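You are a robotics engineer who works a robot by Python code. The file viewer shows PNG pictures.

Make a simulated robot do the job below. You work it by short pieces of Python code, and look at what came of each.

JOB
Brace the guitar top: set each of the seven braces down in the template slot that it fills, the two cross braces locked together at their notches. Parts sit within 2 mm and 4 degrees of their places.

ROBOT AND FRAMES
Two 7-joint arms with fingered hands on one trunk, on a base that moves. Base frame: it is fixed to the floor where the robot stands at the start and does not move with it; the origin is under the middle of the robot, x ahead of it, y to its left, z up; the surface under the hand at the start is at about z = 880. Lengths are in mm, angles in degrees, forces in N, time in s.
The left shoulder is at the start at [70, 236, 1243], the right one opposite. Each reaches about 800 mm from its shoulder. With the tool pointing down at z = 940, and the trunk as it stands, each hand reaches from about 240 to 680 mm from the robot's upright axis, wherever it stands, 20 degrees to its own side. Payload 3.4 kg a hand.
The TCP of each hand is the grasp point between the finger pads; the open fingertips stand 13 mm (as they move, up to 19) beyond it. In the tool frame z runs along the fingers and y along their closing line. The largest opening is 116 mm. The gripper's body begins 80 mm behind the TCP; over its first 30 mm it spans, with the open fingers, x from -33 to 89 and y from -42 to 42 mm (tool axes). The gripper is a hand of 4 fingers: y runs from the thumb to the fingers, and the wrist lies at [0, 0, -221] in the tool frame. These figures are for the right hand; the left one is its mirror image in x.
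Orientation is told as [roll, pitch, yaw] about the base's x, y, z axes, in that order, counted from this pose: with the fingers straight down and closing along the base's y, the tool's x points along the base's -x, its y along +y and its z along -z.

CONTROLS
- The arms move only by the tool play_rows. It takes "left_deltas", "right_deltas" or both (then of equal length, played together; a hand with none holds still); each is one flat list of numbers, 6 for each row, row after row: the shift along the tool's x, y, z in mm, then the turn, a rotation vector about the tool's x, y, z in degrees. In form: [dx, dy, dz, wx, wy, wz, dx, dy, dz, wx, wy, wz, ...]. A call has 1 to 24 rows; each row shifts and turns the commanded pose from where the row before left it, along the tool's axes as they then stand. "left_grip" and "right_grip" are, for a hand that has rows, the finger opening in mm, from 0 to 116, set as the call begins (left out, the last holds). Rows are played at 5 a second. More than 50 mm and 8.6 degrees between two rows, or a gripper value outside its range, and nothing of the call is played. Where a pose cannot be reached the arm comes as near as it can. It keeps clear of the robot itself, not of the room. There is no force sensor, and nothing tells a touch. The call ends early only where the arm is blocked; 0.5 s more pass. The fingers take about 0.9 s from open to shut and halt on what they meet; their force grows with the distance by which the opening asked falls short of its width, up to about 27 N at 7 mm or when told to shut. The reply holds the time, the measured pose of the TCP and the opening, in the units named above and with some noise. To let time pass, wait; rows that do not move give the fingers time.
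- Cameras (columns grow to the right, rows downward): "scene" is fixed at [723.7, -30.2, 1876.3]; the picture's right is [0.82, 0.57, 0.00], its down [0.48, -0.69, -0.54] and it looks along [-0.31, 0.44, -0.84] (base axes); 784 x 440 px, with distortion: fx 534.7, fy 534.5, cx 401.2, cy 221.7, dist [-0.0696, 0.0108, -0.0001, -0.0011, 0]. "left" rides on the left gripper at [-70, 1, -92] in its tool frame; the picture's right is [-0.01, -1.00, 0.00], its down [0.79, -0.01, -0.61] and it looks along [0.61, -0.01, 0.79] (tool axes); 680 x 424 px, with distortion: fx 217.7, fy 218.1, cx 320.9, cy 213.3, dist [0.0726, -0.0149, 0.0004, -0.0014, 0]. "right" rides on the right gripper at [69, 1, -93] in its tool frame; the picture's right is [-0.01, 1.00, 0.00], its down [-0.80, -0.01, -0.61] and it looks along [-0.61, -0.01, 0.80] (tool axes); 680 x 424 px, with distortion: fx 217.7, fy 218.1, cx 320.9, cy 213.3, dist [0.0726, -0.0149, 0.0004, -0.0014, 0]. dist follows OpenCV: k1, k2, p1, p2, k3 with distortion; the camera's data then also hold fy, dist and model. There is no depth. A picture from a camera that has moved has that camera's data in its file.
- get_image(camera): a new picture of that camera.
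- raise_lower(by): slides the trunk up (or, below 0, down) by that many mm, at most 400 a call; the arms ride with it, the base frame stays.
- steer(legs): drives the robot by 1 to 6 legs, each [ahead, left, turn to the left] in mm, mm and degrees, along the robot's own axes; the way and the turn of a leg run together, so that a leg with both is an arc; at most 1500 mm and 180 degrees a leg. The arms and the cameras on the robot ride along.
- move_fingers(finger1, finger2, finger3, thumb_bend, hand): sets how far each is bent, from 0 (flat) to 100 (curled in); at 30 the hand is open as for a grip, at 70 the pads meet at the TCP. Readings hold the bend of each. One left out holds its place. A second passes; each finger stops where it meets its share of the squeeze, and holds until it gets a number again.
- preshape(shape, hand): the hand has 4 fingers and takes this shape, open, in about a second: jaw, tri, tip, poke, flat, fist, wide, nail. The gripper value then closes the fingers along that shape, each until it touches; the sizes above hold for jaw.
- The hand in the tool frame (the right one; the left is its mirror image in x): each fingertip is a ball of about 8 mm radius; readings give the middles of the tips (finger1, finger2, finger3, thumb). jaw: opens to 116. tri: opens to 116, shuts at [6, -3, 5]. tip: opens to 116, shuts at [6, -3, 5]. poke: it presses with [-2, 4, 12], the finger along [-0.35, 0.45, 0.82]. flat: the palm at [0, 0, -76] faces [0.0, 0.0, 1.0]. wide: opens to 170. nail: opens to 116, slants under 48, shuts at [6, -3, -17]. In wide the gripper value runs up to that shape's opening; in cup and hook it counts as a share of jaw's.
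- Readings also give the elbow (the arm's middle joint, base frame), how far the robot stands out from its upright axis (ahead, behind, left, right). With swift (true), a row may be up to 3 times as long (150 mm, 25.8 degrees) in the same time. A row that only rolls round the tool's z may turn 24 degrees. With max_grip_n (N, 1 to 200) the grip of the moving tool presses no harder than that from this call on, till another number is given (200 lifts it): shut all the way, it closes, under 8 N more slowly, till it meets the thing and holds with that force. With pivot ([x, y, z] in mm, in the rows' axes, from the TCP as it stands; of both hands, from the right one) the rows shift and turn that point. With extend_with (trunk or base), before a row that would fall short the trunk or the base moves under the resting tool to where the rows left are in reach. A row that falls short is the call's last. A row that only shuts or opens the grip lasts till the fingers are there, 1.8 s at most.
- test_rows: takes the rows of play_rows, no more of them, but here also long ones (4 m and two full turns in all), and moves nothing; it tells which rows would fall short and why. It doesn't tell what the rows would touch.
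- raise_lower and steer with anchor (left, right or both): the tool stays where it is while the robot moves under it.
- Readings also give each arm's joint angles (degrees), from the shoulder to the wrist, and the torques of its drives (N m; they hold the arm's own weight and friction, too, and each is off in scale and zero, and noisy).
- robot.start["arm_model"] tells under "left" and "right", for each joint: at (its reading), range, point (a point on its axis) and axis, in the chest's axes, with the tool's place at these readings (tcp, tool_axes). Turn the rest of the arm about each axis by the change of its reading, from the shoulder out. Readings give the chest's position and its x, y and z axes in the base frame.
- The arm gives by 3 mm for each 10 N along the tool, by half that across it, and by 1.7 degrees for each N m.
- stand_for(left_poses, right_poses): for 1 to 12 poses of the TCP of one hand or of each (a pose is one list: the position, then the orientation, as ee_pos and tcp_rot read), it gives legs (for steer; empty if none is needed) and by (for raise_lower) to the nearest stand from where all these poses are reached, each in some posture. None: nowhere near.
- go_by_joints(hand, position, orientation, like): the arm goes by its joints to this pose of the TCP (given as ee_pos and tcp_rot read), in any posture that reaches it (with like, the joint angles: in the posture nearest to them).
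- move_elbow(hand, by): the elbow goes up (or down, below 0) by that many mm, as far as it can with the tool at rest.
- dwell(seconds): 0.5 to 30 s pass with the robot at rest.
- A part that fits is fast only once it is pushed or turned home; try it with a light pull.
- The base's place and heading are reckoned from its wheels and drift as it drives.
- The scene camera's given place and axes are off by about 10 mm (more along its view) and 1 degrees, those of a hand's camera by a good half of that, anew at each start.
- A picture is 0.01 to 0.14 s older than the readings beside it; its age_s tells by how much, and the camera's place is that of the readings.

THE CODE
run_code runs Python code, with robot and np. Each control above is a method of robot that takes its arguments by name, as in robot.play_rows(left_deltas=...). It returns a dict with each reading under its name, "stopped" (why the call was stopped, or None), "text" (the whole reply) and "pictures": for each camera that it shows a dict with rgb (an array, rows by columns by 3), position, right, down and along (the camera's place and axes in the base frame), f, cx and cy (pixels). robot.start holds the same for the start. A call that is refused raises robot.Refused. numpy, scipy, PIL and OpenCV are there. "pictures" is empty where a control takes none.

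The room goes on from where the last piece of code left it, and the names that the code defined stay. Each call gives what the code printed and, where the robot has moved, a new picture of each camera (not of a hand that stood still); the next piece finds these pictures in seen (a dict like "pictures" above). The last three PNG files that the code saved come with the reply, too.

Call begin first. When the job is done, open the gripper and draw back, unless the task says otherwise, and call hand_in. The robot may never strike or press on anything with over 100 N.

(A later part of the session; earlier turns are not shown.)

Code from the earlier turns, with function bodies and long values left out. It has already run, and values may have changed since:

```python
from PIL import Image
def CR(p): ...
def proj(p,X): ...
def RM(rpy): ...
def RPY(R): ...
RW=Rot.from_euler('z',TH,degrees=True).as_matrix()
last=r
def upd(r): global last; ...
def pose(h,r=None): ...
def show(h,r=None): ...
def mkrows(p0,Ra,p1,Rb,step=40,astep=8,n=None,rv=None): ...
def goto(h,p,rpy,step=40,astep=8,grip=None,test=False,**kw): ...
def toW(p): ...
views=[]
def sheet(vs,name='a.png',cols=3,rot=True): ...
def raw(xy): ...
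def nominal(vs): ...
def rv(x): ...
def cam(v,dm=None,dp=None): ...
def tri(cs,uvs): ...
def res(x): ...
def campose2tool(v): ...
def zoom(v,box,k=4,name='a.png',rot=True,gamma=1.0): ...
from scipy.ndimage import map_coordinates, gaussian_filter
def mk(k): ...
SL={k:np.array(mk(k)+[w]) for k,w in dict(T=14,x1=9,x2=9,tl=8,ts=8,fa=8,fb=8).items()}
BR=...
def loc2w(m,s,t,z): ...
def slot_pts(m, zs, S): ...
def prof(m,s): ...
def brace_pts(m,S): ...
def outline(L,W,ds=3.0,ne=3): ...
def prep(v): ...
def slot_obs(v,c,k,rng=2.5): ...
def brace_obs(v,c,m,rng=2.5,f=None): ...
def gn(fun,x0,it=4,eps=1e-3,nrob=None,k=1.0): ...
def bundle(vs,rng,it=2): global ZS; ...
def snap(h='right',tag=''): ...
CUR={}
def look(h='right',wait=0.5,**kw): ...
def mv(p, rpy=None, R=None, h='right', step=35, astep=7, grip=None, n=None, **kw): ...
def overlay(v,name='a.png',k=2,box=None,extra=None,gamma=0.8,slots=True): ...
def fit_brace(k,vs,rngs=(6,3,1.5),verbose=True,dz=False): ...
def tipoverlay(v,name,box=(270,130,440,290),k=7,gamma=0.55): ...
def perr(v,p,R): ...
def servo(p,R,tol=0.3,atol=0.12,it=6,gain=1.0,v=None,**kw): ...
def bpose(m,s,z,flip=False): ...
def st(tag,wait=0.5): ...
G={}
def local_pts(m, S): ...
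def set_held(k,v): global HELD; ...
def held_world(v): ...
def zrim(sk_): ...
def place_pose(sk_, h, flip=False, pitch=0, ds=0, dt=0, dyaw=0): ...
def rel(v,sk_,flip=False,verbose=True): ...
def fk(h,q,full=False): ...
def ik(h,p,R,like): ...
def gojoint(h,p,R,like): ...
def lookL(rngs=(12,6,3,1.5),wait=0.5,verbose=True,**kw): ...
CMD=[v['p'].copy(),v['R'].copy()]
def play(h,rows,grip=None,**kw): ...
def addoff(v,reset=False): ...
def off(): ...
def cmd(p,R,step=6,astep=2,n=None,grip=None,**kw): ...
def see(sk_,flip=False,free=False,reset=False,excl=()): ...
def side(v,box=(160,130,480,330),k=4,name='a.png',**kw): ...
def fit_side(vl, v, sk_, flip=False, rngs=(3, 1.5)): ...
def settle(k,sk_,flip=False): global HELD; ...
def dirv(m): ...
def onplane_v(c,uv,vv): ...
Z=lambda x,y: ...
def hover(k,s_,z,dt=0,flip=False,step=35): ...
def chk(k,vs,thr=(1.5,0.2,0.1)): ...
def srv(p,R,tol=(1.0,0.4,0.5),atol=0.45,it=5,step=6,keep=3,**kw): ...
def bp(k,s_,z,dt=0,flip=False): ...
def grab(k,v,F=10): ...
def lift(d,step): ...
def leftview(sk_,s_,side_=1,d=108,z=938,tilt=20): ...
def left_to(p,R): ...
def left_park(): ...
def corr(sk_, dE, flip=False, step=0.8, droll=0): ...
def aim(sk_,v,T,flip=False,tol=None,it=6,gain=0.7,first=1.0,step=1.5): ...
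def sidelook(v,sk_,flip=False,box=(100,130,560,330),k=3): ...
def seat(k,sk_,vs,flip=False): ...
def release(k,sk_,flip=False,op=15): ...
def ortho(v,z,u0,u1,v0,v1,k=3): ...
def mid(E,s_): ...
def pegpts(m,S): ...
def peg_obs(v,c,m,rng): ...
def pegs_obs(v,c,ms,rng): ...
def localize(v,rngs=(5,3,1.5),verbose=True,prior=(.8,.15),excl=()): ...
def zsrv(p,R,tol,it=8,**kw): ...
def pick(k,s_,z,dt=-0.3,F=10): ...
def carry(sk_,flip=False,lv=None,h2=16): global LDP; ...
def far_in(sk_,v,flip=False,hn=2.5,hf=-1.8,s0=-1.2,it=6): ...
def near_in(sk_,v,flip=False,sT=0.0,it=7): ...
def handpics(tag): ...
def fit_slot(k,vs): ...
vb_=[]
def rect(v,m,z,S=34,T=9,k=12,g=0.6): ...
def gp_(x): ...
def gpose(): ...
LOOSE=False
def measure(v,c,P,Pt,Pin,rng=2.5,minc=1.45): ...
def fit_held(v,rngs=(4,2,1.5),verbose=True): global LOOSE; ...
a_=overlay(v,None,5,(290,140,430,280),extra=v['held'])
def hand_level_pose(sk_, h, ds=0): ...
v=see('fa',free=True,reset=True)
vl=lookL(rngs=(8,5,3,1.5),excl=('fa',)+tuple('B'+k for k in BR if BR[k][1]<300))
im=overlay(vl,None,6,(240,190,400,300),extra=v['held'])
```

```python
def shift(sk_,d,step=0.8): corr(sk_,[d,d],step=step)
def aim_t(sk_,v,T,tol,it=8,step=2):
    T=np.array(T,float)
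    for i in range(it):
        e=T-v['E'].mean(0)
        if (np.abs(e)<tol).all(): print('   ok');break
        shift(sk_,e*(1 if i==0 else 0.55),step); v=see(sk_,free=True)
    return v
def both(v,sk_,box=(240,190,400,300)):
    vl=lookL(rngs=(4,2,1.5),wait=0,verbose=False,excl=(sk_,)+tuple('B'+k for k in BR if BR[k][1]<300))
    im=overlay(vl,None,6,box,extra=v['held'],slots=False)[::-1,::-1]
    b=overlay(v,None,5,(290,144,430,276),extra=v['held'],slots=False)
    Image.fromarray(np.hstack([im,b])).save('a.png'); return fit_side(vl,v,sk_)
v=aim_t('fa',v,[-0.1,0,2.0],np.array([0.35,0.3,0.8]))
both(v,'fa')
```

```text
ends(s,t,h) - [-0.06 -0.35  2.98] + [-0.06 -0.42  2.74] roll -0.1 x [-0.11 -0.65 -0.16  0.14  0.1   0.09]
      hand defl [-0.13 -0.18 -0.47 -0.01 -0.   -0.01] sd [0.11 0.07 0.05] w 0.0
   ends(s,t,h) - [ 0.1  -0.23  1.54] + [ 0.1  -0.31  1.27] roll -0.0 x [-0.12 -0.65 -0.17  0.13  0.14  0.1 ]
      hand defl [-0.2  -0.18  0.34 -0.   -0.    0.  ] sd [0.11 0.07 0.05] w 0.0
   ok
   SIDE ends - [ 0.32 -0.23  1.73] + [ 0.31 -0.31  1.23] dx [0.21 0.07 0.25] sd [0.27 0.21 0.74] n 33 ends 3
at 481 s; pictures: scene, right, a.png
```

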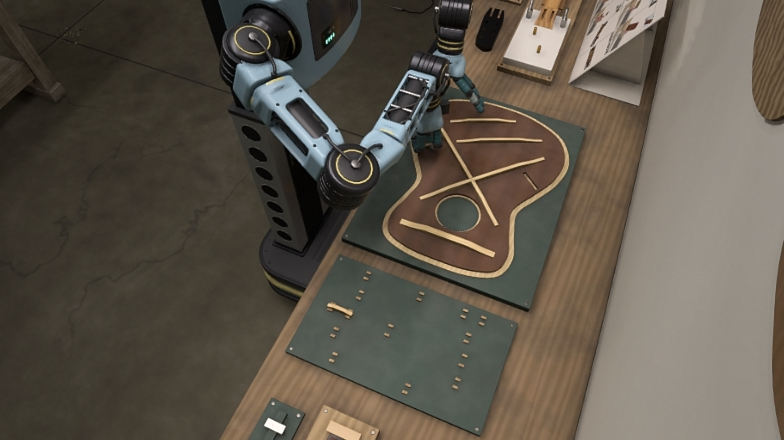

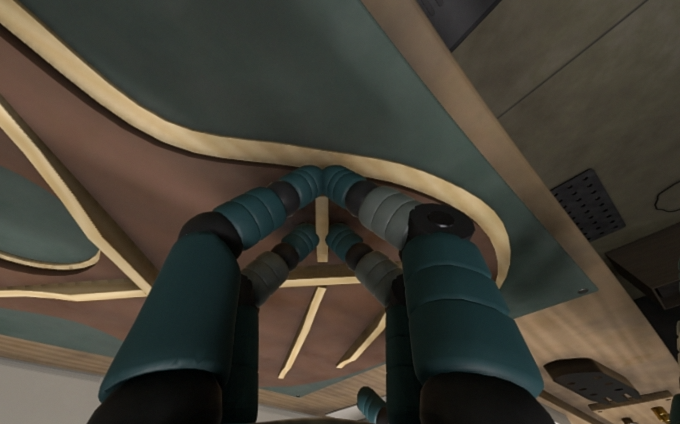

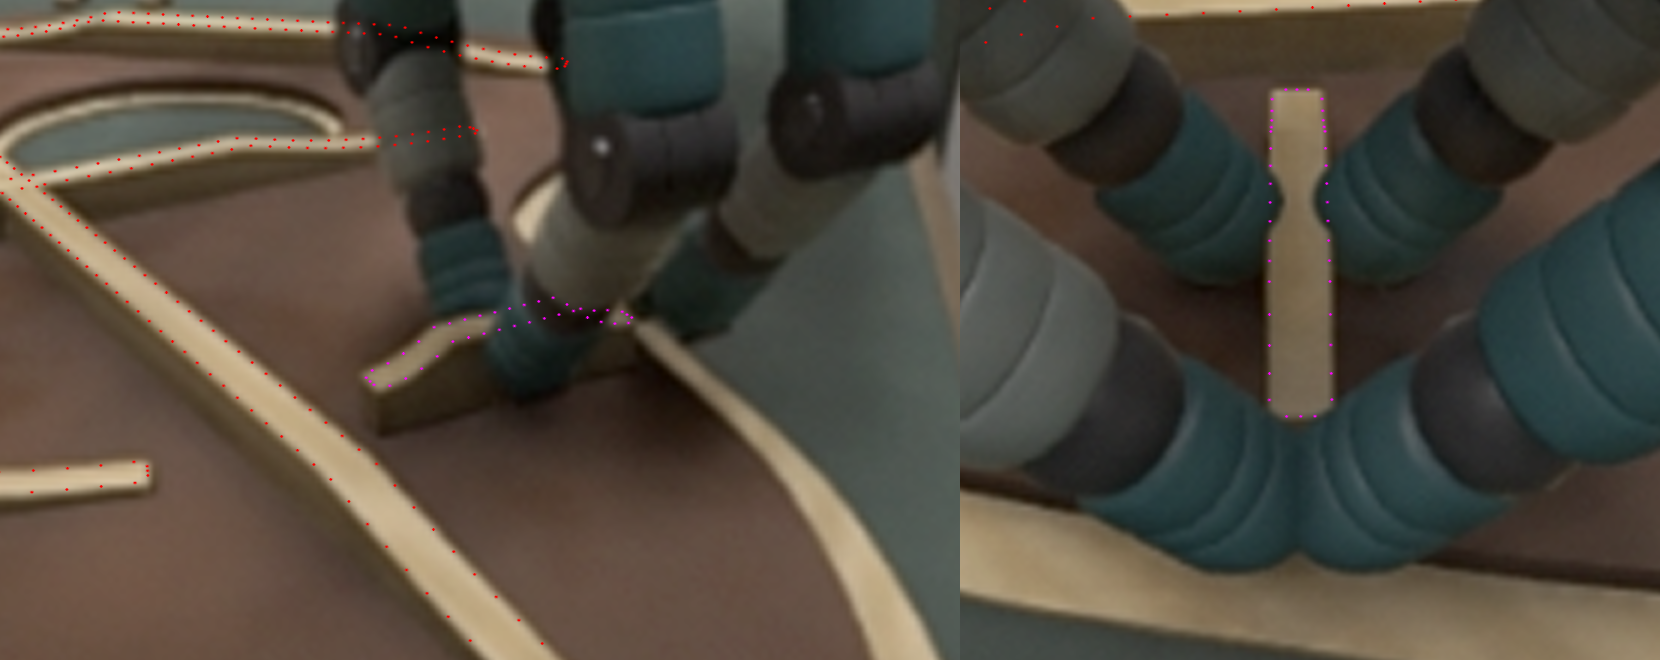

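```python
def down_in(sk_,v,it=7,hT=-1.0):
    for i in range(it):
        E=v['E'];m=E.mean(0)
        if E[:,2].max()<hT+0.35: print('   in');break
        d=np.array([-0.6*(m[0]+0.1),-0.6*m[1],0]); d[np.abs(d)<0.12]=0
        pressed=-v['defl'][2]
        d[2]=-min(1.2,max(0.4,m[2]-hT)) if pressed<1.6 else 0
        if not d.any(): break
        shift(sk_,d,0.35); v=see(sk_)
    return v
v=down_in('fa',v,it=4)
both(v,'fa')
```

```text
ends(s,t,h) - [-0.23  0.09  0.88] + [-0.23  0.03  0.61] roll 0.0 x [-0.12 -0.65 -0.17  0.07  0.13  0.07]
      hand defl [ 0.   -0.03 -0.19 -0.01  0.01  0.  ] sd [0.11 0.07 0.05] w 0.0
   ends(s,t,h) - [-0.71 -0.24 -0.6 ] + [-0.71 -0.23 -0.67] roll 0.1 x [-0.09 -0.65 -0.16 -0.06 -0.08 -0.01]
      hand defl [ 0.51 -0.35 -0.02 -0.   -0.01  0.01] sd [0.11 0.07 0.05] w 0.0
   ends(s,t,h) - [-0.51 -0.16 -0.98] + [-0.51 -0.31 -1.21] roll -0.4 x [-0.12 -0.68 -0.18  0.49  0.12  0.16]
      hand defl [ 0.66 -0.35  0.06 -0.01 -0.03 -0.  ] sd [0.11 0.07 0.05] w 0.0
   in
   SIDE ends - [-0.22 -0.16 -0.71] + [-0.22 -0.31 -1.33] dx [0.29 0.08 0.44] sd [0.27 0.23 0.79] n 31 ends 3
at 485 s; pictures: scene, a.png
```

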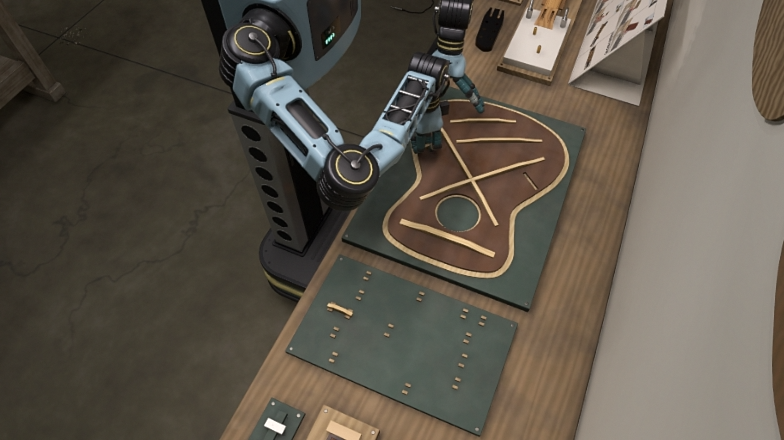

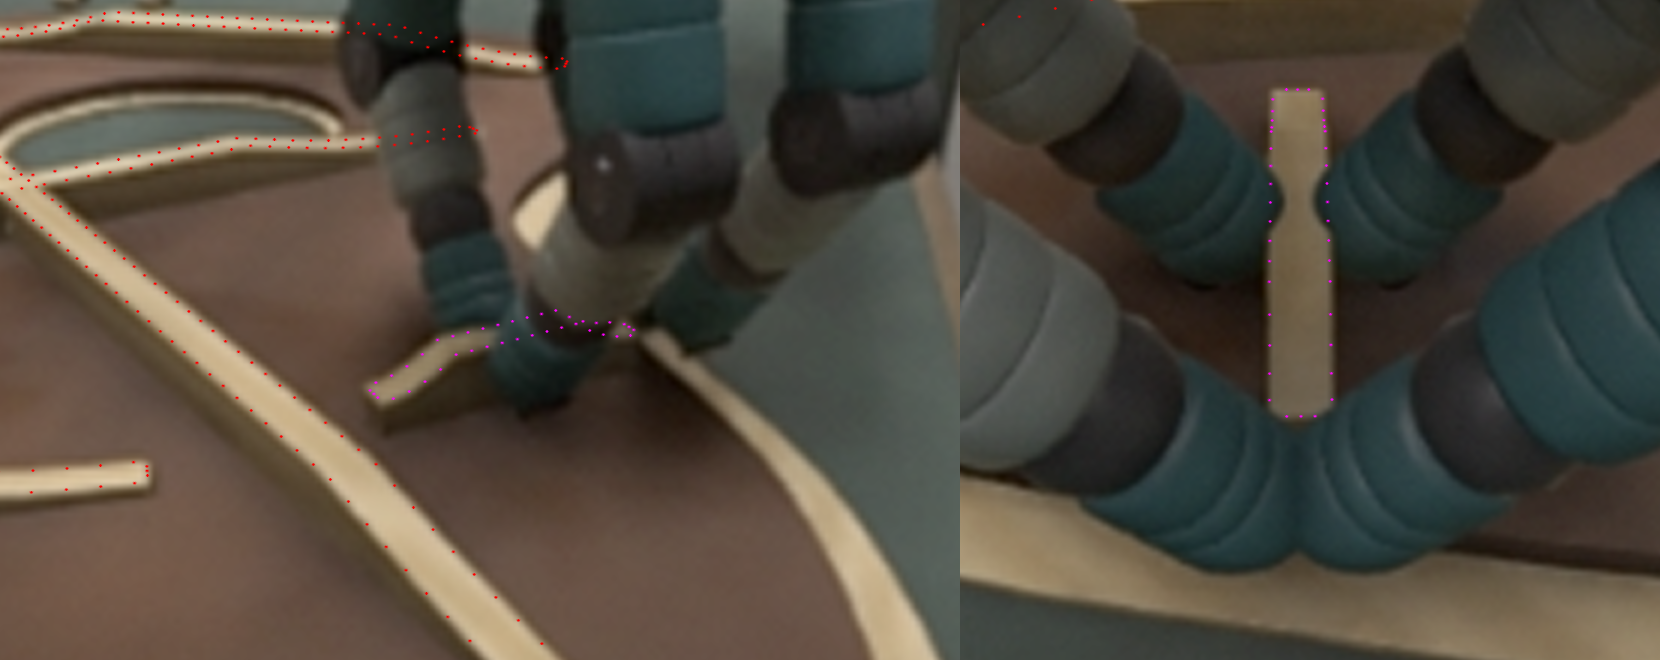

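```python
shift('fa',[0.2,0.1,-0.6],0.3); v=see('fa')
if v['E'][:,2].max()<-0.6:
    v=release('f1','fa')
    vl=views[-1]
    Image.fromarray(np.ascontiguousarray((255*(vl['rgb'][190:300,240:400][::-1,::-1]/255.)**.7).astype(np.uint8))).resize((960,660),Image.BICUBIC).save('a.png')
```

```text
ends(s,t,h) - [-0.22  0.21 -1.04] + [-0.22  0.07 -1.2 ] roll -0.5 x [-0.1  -0.69 -0.16  0.62  0.08  0.17]
      hand defl [ 0.57 -0.05 -0.52 -0.03 -0.05 -0.01] sd [0.11 0.07 0.05] w 0.0
loc [443.89 608.12 949.63] [ 0.06  0.   40.74] n 417 mad 0.08 dp [ 0.53 -0.41 -0.78 -0.03  0.02  0.12] sd [0.08 0.08 0.06 0.03 0.03 0.02]
loc [441.5  730.57 951.16] [ -0.42  19.85 100.43] n 679 mad 0.10 dp [ 0.04  0.88 10.61  0.24 -0.48  0.52] sd [0.07 0.15 0.13 0.01 0.03 0.03]
SEAT f1 s -0.31 t 0.11 yaw -0.10  h ends -4.79 -4.96 n 147 mad 0.10 sd [0.11 0.04 0.06 0.23 0.14]
at 490 s; pictures: scene, right, a.png
```

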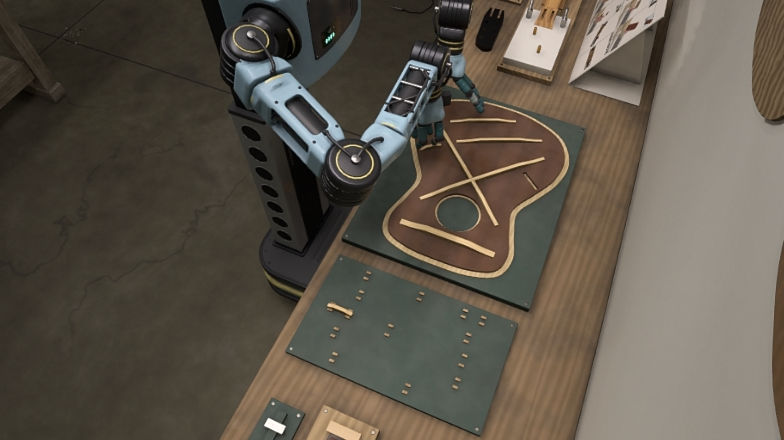

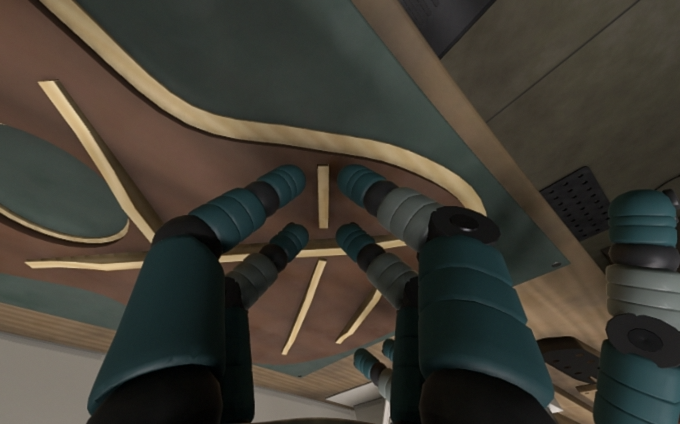

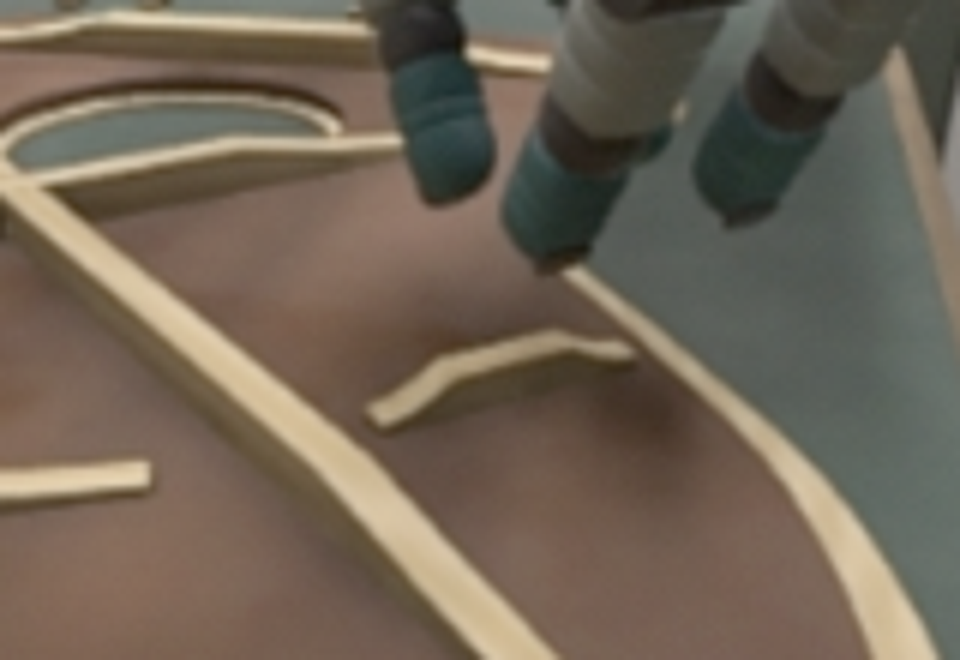

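```python
mv(CUR['left'][0]+[0,20,85],h='left'); mv([460,840,1120],R=RM([0,0,70]),h='left')
lift(45,15)
cmd([520,460,1010],RM([0,0,0]),step=30,astep=7); v=look(); addoff(v,True)
r=upd(robot.steer(legs=[[0,120,0]])); print(RW.T@np.array(last['chest position']),last['robot x, y, heading'])
upd(robot.dwell(seconds=0.5))
v=localize(snap('right'),rngs=(12,8,5,3,1.5),prior=(6,0.8))
overlay(v,'a.png',2)
```

```text
loc [ 519.57  461.47 1011.17] [-0.3  -0.13 -0.25] n 546 mad 0.10 dp [ 1.03  0.85 -0.1   0.    0.01  0.07] sd [0.1  0.06 0.06 0.02 0.03 0.02]
[ 110.44  761.12 1247.6 ] [-51.4, 764.7, 11.6]
loc [ 518.35  581.8  1011.48] [-0.32 -0.23 -0.36] n 627 mad 0.07 dp [-0.36 -0.52  0.5  -0.11 -0.08  0.15] sd [0.07 0.05 0.03 0.02 0.04 0.01]
at 500 s; pictures: scene, right, left, a.png
```

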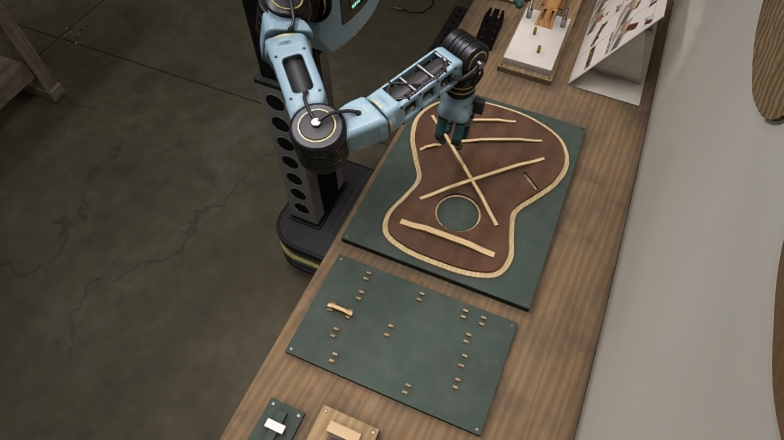

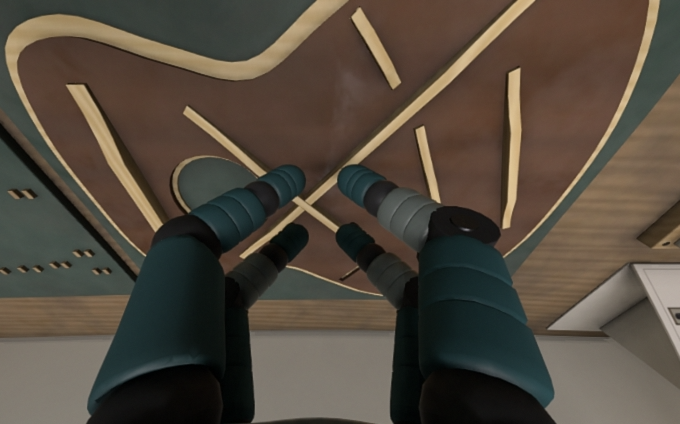

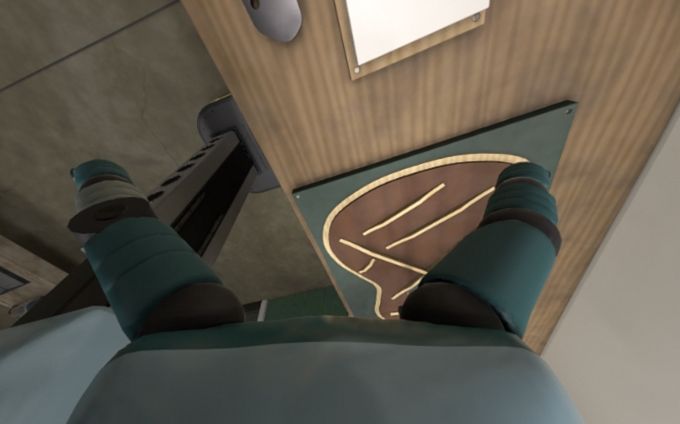

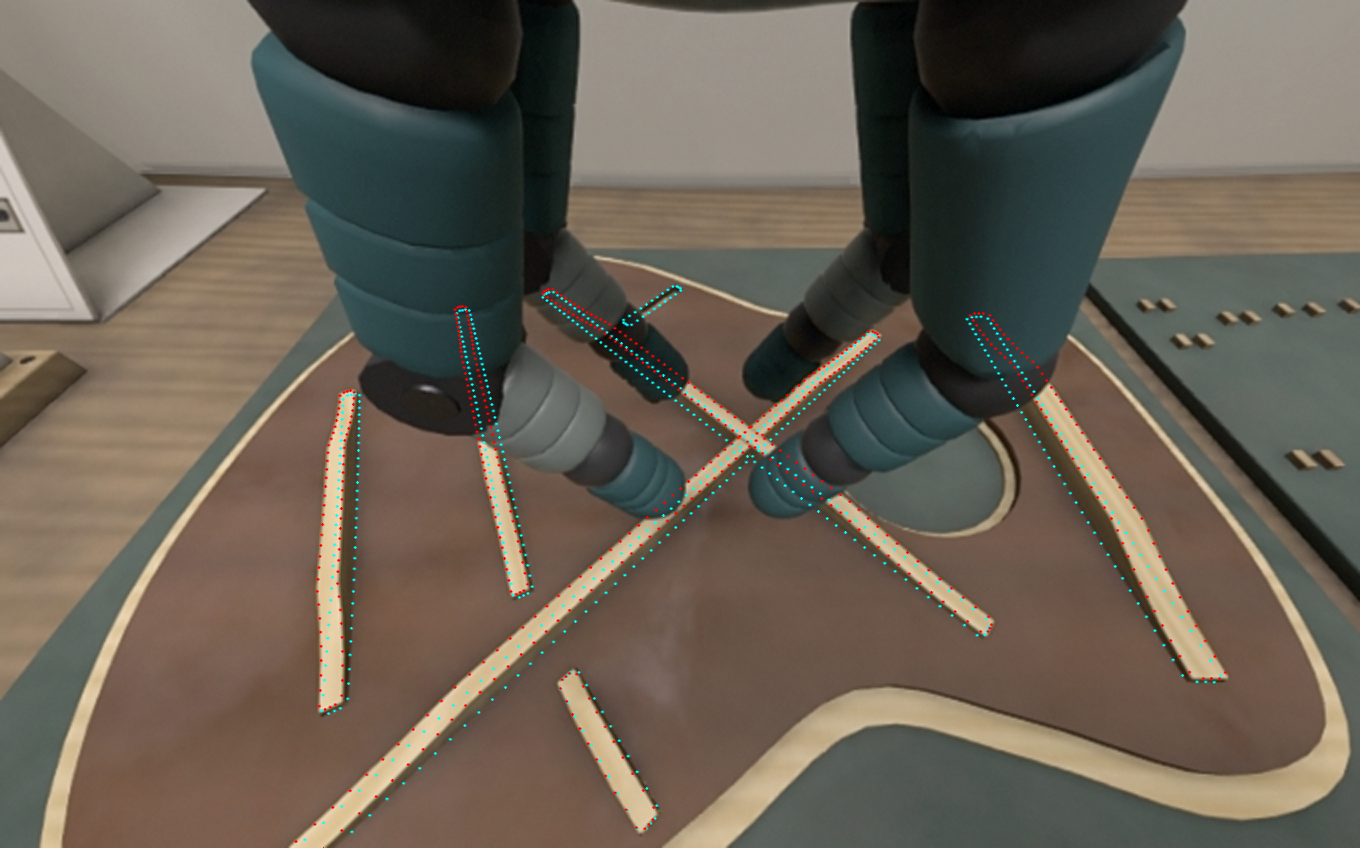

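```python
CMD[0],CMD[1]=v['p'].copy(),v['R'].copy(); addoff(v,True); CUR['left']=pose('left'); CUR['right']=(v['p'],v['R'])
m=SL['fb']; pfb=m[:2]+19*dirv(m)
cmd(np.r_[pfb,975],RM([0,0,m[2]]),step=30,astep=7); v=look(excl=('fb',)); addoff(v,True); vv=[v]
cmd(np.r_[pfb,932],RM([0,0,m[2]]),step=12); v=look(excl=('fb',)); addoff(v,True); vv.append(v); show('right')
Image.fromarray(np.vstack([rect(q,SL['fb'],zrim('fb'))[0] for q in vv+vb_])).save('a.png')
overlay(v,'b.png',2);
```

```text
loc [717.88 611.17 975.69] [ -0.33   0.24 -40.1 ] n 292 mad 0.13 dp [-0.29 -0.08 -0.78 -0.03  0.16 -0.04] sd [0.1  0.05 0.15 0.03 0.07 0.01]
loc [715.02 608.86 930.09] [ -0.03   0.08 -40.1 ] n 229 mad 0.20 dp [-0.24 -0.7  -0.8  -0.06  0.23  0.  ] sd [0.07 0.06 0.12 0.02 0.08 0.02]
right [715.62 610.26 930.7 ] [  0.2  -0.1 -40.1] w 15.8 q [74.6, 17.1, -77.2, 50.0, 73.5, -86.3, -18.0]
at 504 s; pictures: scene, right, a.png, b.png
```

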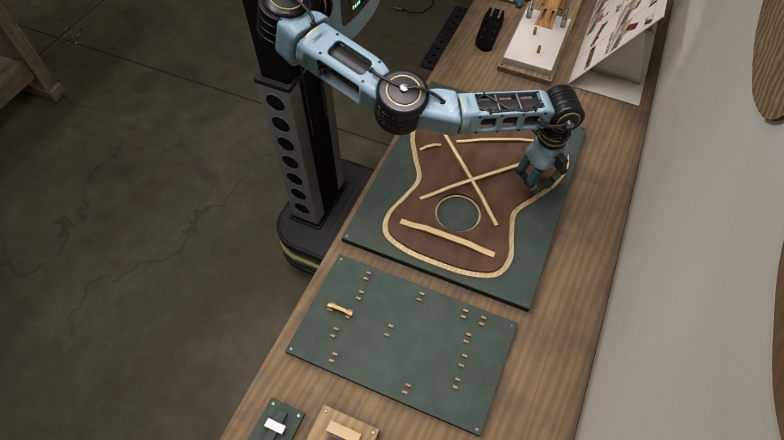

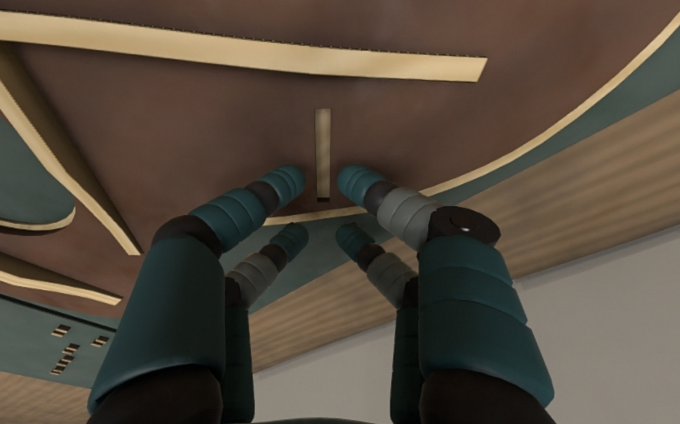

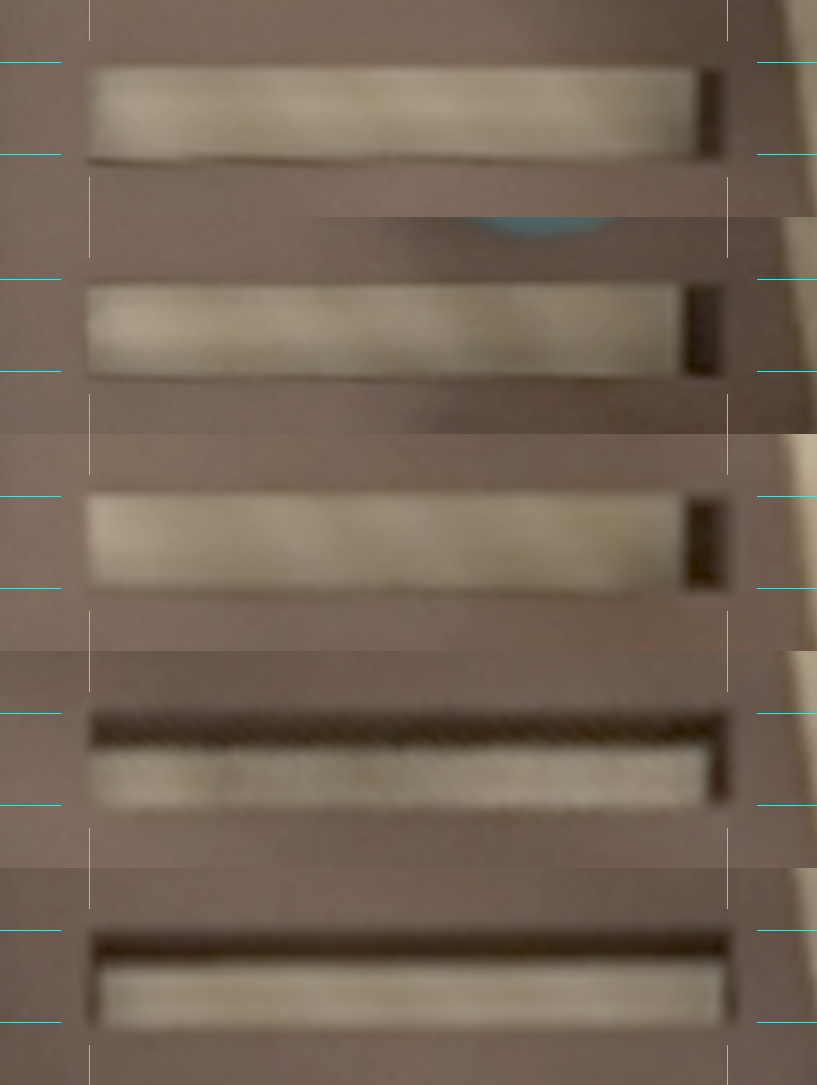

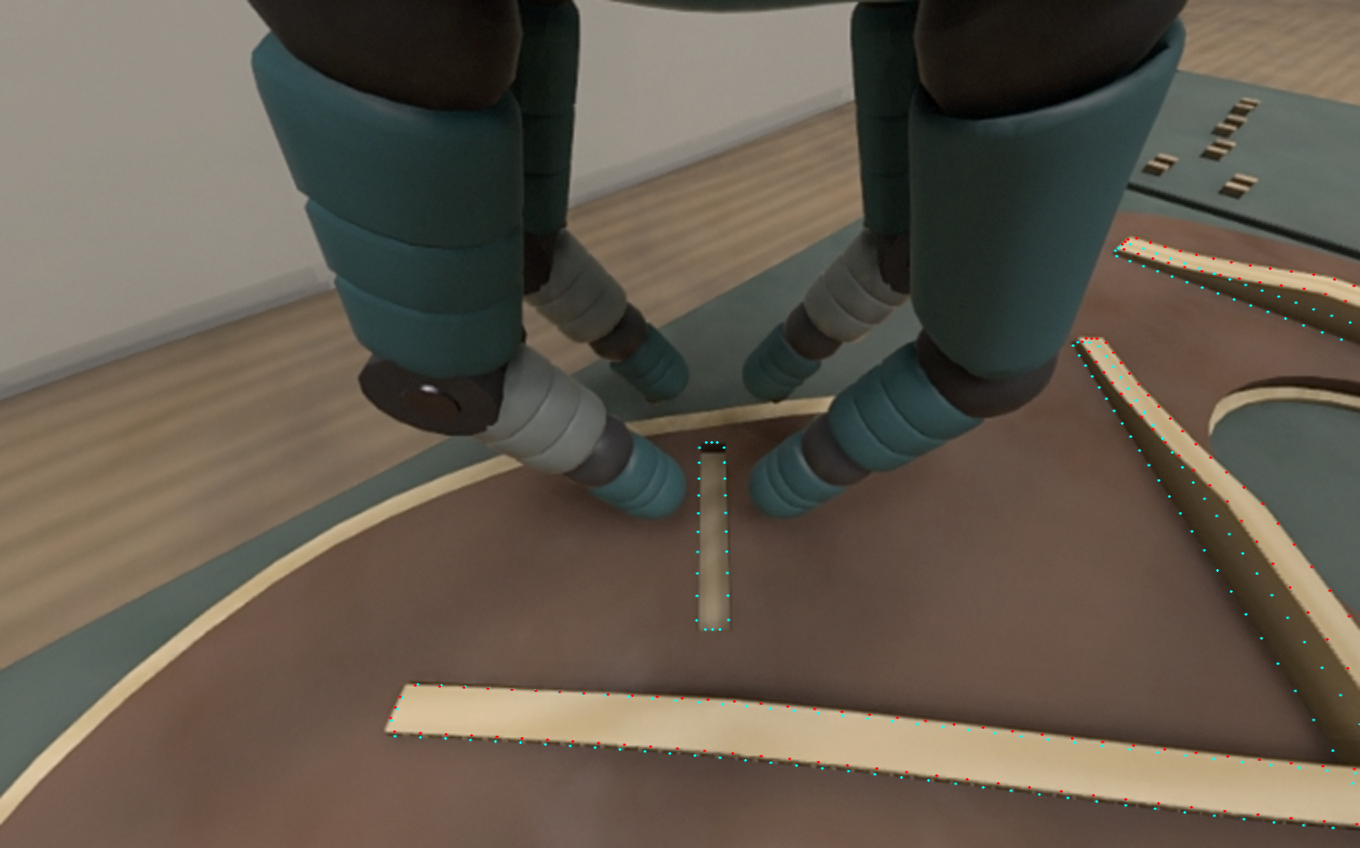

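```python
a_=dirv(SL['fb']); SL['fb'][:2]+=-0.25*a_-0.35*np.array([-a_[1],a_[0]])
lift(55,15)
cmd(*bp('f2',19,975,-0.2),step=35,astep=6); v=look(); addoff(v,True); chk('f2',[v],(0.5,.2,.4))
play('right',[[0]*6]*4,grip=12.5)
cmd(*bp('f2',19,926,-0.2),step=15); v=look(); addoff(v,True); x=chk('f2',[v],(0.5,.2,.4)); print(v['w'],v['tips'].ravel()); show('right')
overlay(v,'a.png',2);
```

```text
loc [464.86 170.19 975.8 ] [-0.   -0.35 -0.04] n 483 mad 0.12 dp [-1.19  0.49  0.13  0.01  0.06  0.01] sd [0.06 0.04 0.08 0.02 0.02 0.02]
    f2 unmoved [-0.1  -0.01  0.13]
loc [465.78 169.65 926.48] [ 0.2  -0.07  0.46] n 371 mad 0.13 dp [-0.34 -0.18 -0.64  0.07  0.02  0.  ] sd [0.05 0.02 0.06 0.01 0.02 0.02]
    f2 unmoved [-0.07  0.    0.09]
10.5 [ 19.2  13.6   5.  -18.7  14.    5.  -18.4 -13.3   5.4  18.7 -13.8   5.1]
right [465.9  169.75 927.4 ] [ 0.1 -0.1  0.4] w 10.5 q [52.8, 94.9, -72.8, 84.8, 95.2, -70.2, -100.9]
at 513 s; pictures: scene, right, a.png
```

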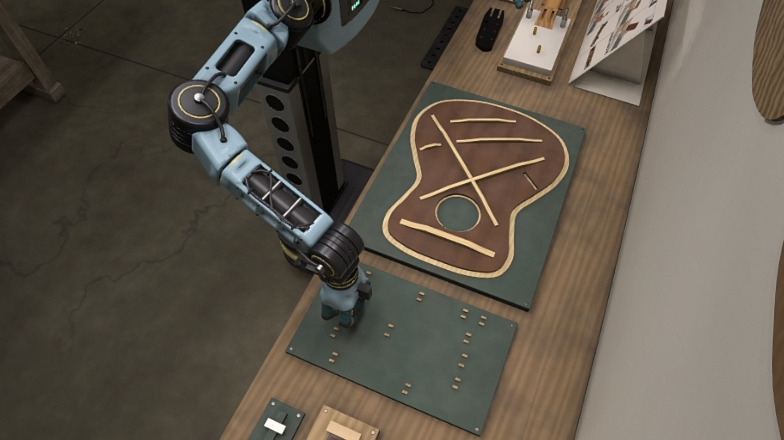

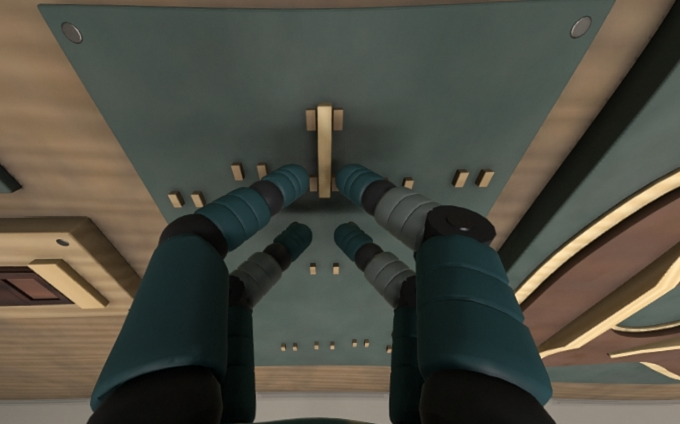

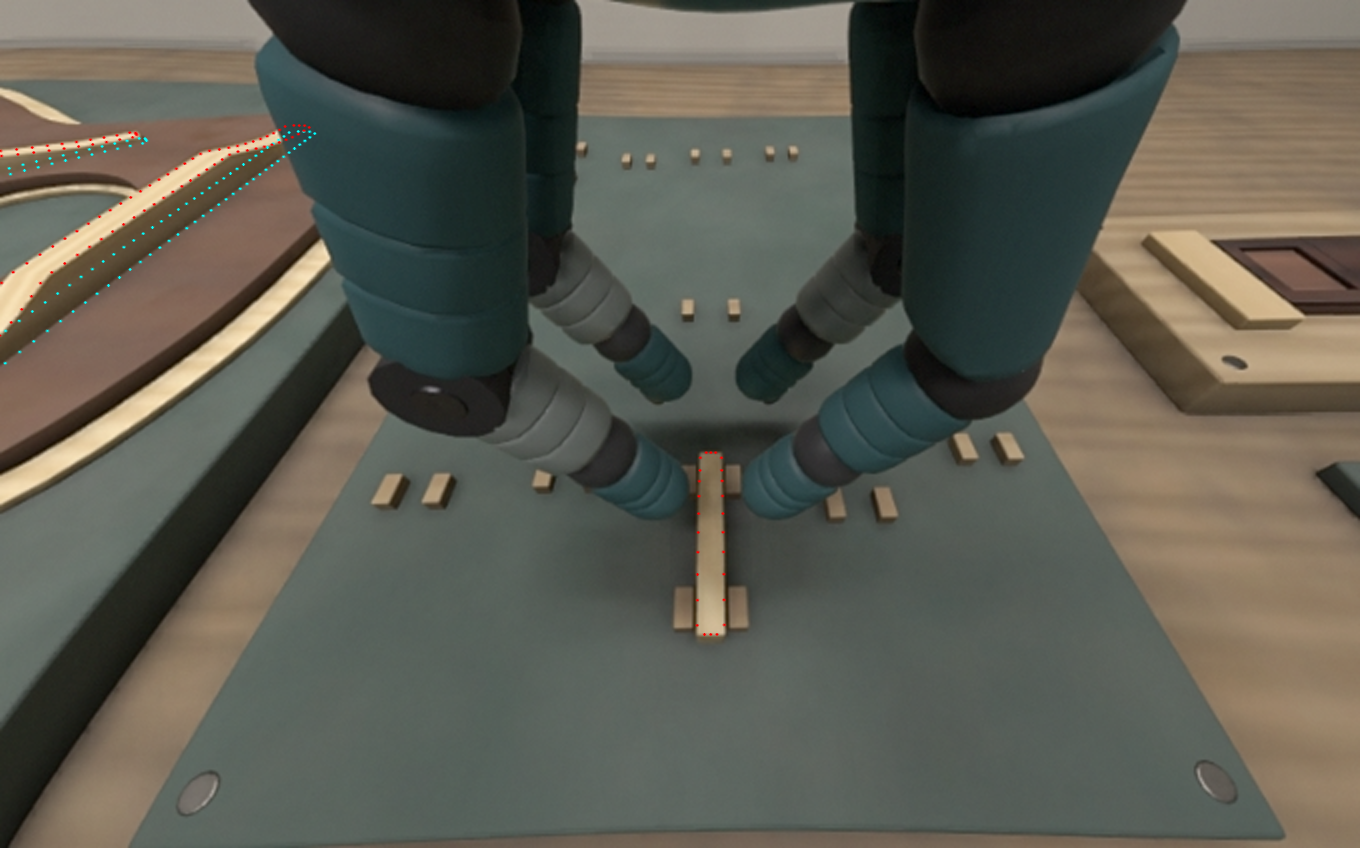

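```python
G['piv']=np.array([19,0,4.4])
v=srv(*bp('f2',19,913,-0.1),tol=(1.0,0.7,1.2)); chk('f2',[v],(0.5,.2,.4))
v=zsrv(*bp('f2',19,906.5,-0.1),tol=(0.45,0.45,0.3),it=12); x=chk('f2',[v],(0.5,.2,.4))
v=grab('f2',v,8); G['xb']=np.zeros(6)
a_=overlay(v,None,5,(290,170,430,310),extra=v['held'])
lift(7,1); v=look(); fit_held(v)
Image.fromarray(np.hstack([a_,overlay(v,None,5,(290,170,430,310),extra=v['held'])])).save('a.png')
```

```text
tool err [0.82 0.68 1.  ] [-0.18 -0.09 -0.21]
    f2 unmoved [-0.19 -0.    0.15]
   tool err [0.05 1.01 0.53] [ 0.21 -0.24  0.29]
   tool err [0.03 1.01 0.53] [ 0.21 -0.24  0.29]
   fine [ 0.3   0.65 -0.48]
   fine [0.68 0.28 0.51]
   fine [ 0.04  0.31 -0.5 ]
   fine [ 0.35 -0.1  -0.47]
   fine [-0.66 -0.04  0.16]
   fine [-0.64 -0.04  0.17]
   fine [1.06 0.14 0.16]
   fine [ 0.01 -0.71  0.11]
   fine [-0.17  0.31 -0.86]
   fine [-0.73  0.39  0.17]
   fine [0.   0.37 0.09]
    f2 unmoved [-0.15  0.01  0.1 ]
held x [ 0.15  0.   -0.1   0.38 -0.14 -0.08] n 58 ends [3, 3] mad 0.09 sd [0.12 0.03 0.32 0.7  0.52 0.1 ]
t0 [19.06 -0.31 16.  ]
loc [465.44 171.19 906.26] [-0.21 -0.23 -0.  ] n 247 mad 0.13 dp [-0.1  -1.03  0.15  0.    0.03  0.02] sd [0.05 0.04 0.05 0.01 0.02 0.02]
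held x [-0.01  1.87 -0.14  3.45 -1.36 -0.11] n 58 ends [3, 3] mad 0.12 sd [0.13 0.03 0.33 0.73 0.55 0.11]
0.9 [ 19.1  10.    5.2 -19.3   6.1   4.2 -18.5  -5.2   4.   18.5  -8.4   4. ]
loc [464.22 169.99 912.81] [-0.21 -0.25 -0.04] n 247 mad 0.14 dp [-0.48 -0.54  0.01 -0.06  0.05  0.03] sd [0.06 0.05 0.05 0.02 0.02 0.02]
held x [ 0.05  1.6  -0.27  1.72 -1.19  0.11] n 56 ends [3, 1] mad 0.11 sd [0.13 0.03 0.33 0.71 0.7  0.1 ]
at 533 s; pictures: scene, right, a.png
```

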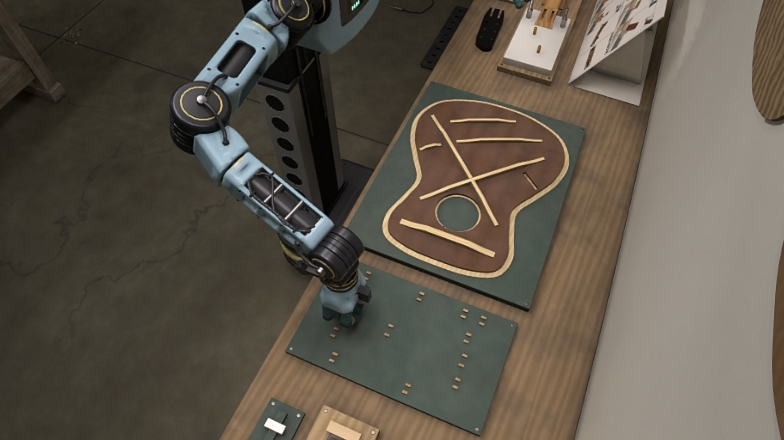

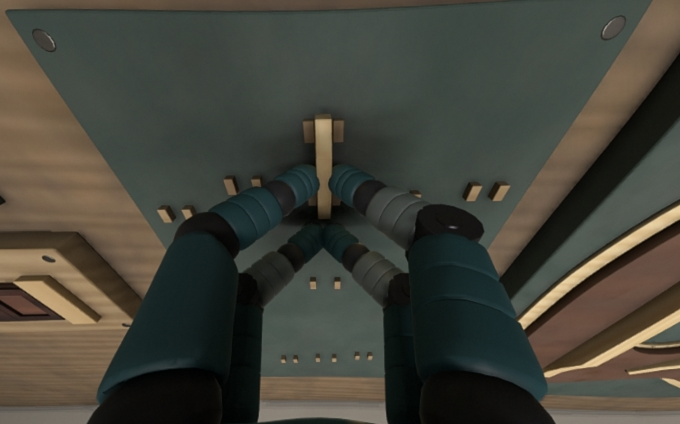

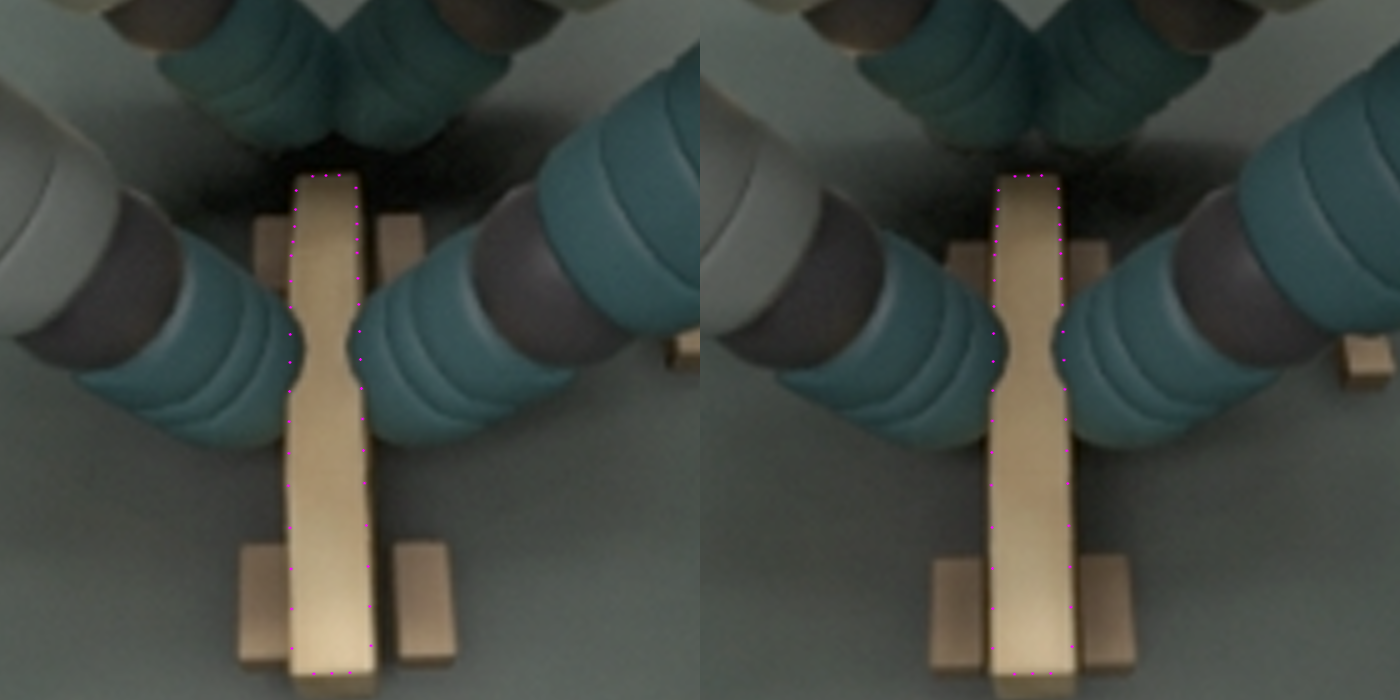

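```python
G['pr']=(0.3,2.0,0.4,3.0,3.0,3.0)
lift(50,8); v=look(); fit_held(v); addoff(v,True)
lift(12,12)
cmd(*hand_level_pose('fb',50),step=18,astep=3); v=see('fb',free=True,reset=True); show('right')
cmd(*hand_level_pose('fb',18),step=8); v=see('fb',free=True,reset=True)
lp_=np.array([700,735,945.]);lR_=RM([0,20,92])
left_to(lp_,lR_)
v=see('fb',free=True,reset=True)
LDP=np.array([0,0,10.5,0,0,0.5]); vl=lookL(rngs=(8,5,3,1.5),excl=('fb',)+tuple('B'+k for k in BR if BR[k][1]<300)); LDP=vl['dp'].copy()
def both(v,sk_,box=(240,190,400,300)):
    vl=lookL(rngs=(4,2,1.5),wait=0,verbose=False,excl=(sk_,)+tuple('B'+k for k in BR if BR[k][1]<300))
    im=overlay(vl,None,6,box,extra=v['held'],slots=False)[::-1,::-1]
    b=overlay(v,None,5,(290,190,430,322),extra=v['held'],slots=False)
    Image.fromarray(np.hstack([im,b])).save('a.png'); return fit_side(vl,v,sk_)
both(v,'fb')
```

```text
loc [464.84 170.   961.52] [ 0.01  0.36 -0.07] n 354 mad 0.14 dp [ 0.01 -0.2   0.34  0.02  0.1   0.08] sd [0.06 0.05 0.07 0.02 0.02 0.02]
held x [ 0.06  1.61  0.12  0.89 -0.29 -0.23] n 42 ends [3, 0] mad 0.08 sd [0.15 0.04 0.36 1.14 2.1  0.19]
   ends(s,t,h) - [-1.1   1.32 52.42] + [-1.1   1.31 52.51] roll 0.4 x [-0.04  1.38 -0.19 -0.24 -0.04  0.18]
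      hand defl [0. 0. 0. 0. 0. 0.] sd [0.1  0.05 0.14] w 0.5
right [715.88 610.51 974.7 ] [  0.1  -0.4 -40.3] w 0.5 q [74.1, 17.2, -66.8, 53.7, 66.4, -94.7, -17.3]
   ends(s,t,h) - [ 3.08  1.24 15.69] + [ 3.07  1.19 16.38] roll 0.5 x [-0.16  1.39 -0.21 -0.58 -0.83  0.2 ]
      hand defl [0. 0. 0. 0. 0. 0.] sd [0.07 0.05 0.12] w 0.5
left [698.7  737.64 946.  ] [ 0.  20.1 91.7] w 167.1 q [74.5, 3.8, -76.5, 45.5, -94.5, 74.5, 39.3]
   ends(s,t,h) - [ 3.72  0.48 15.57] + [ 3.72  0.42 16.29] roll 0.5 x [-0.15  1.38 -0.22 -0.54 -0.92  0.19]
      hand defl [0. 0. 0. 0. 0. 0.] sd [0.07 0.05 0.12] w 0.5
loc [699.57 738.86 956.52] [-0.64 19.83 91.97] n 553 mad 0.12 dp [ 0.45  1.69 10.28  0.2  -0.56  0.57] sd [0.09 0.04 0.07 0.02 0.03 0.02]
   SIDE ends - [ 2.87  0.47 17.1 ] + [ 2.87  0.41 17.7 ] dx [-0.83  1.48  0.13] sd [0.29 0.17 0.62] n 36 ends 3
at 552 s; pictures: scene, right, left, a.png
```

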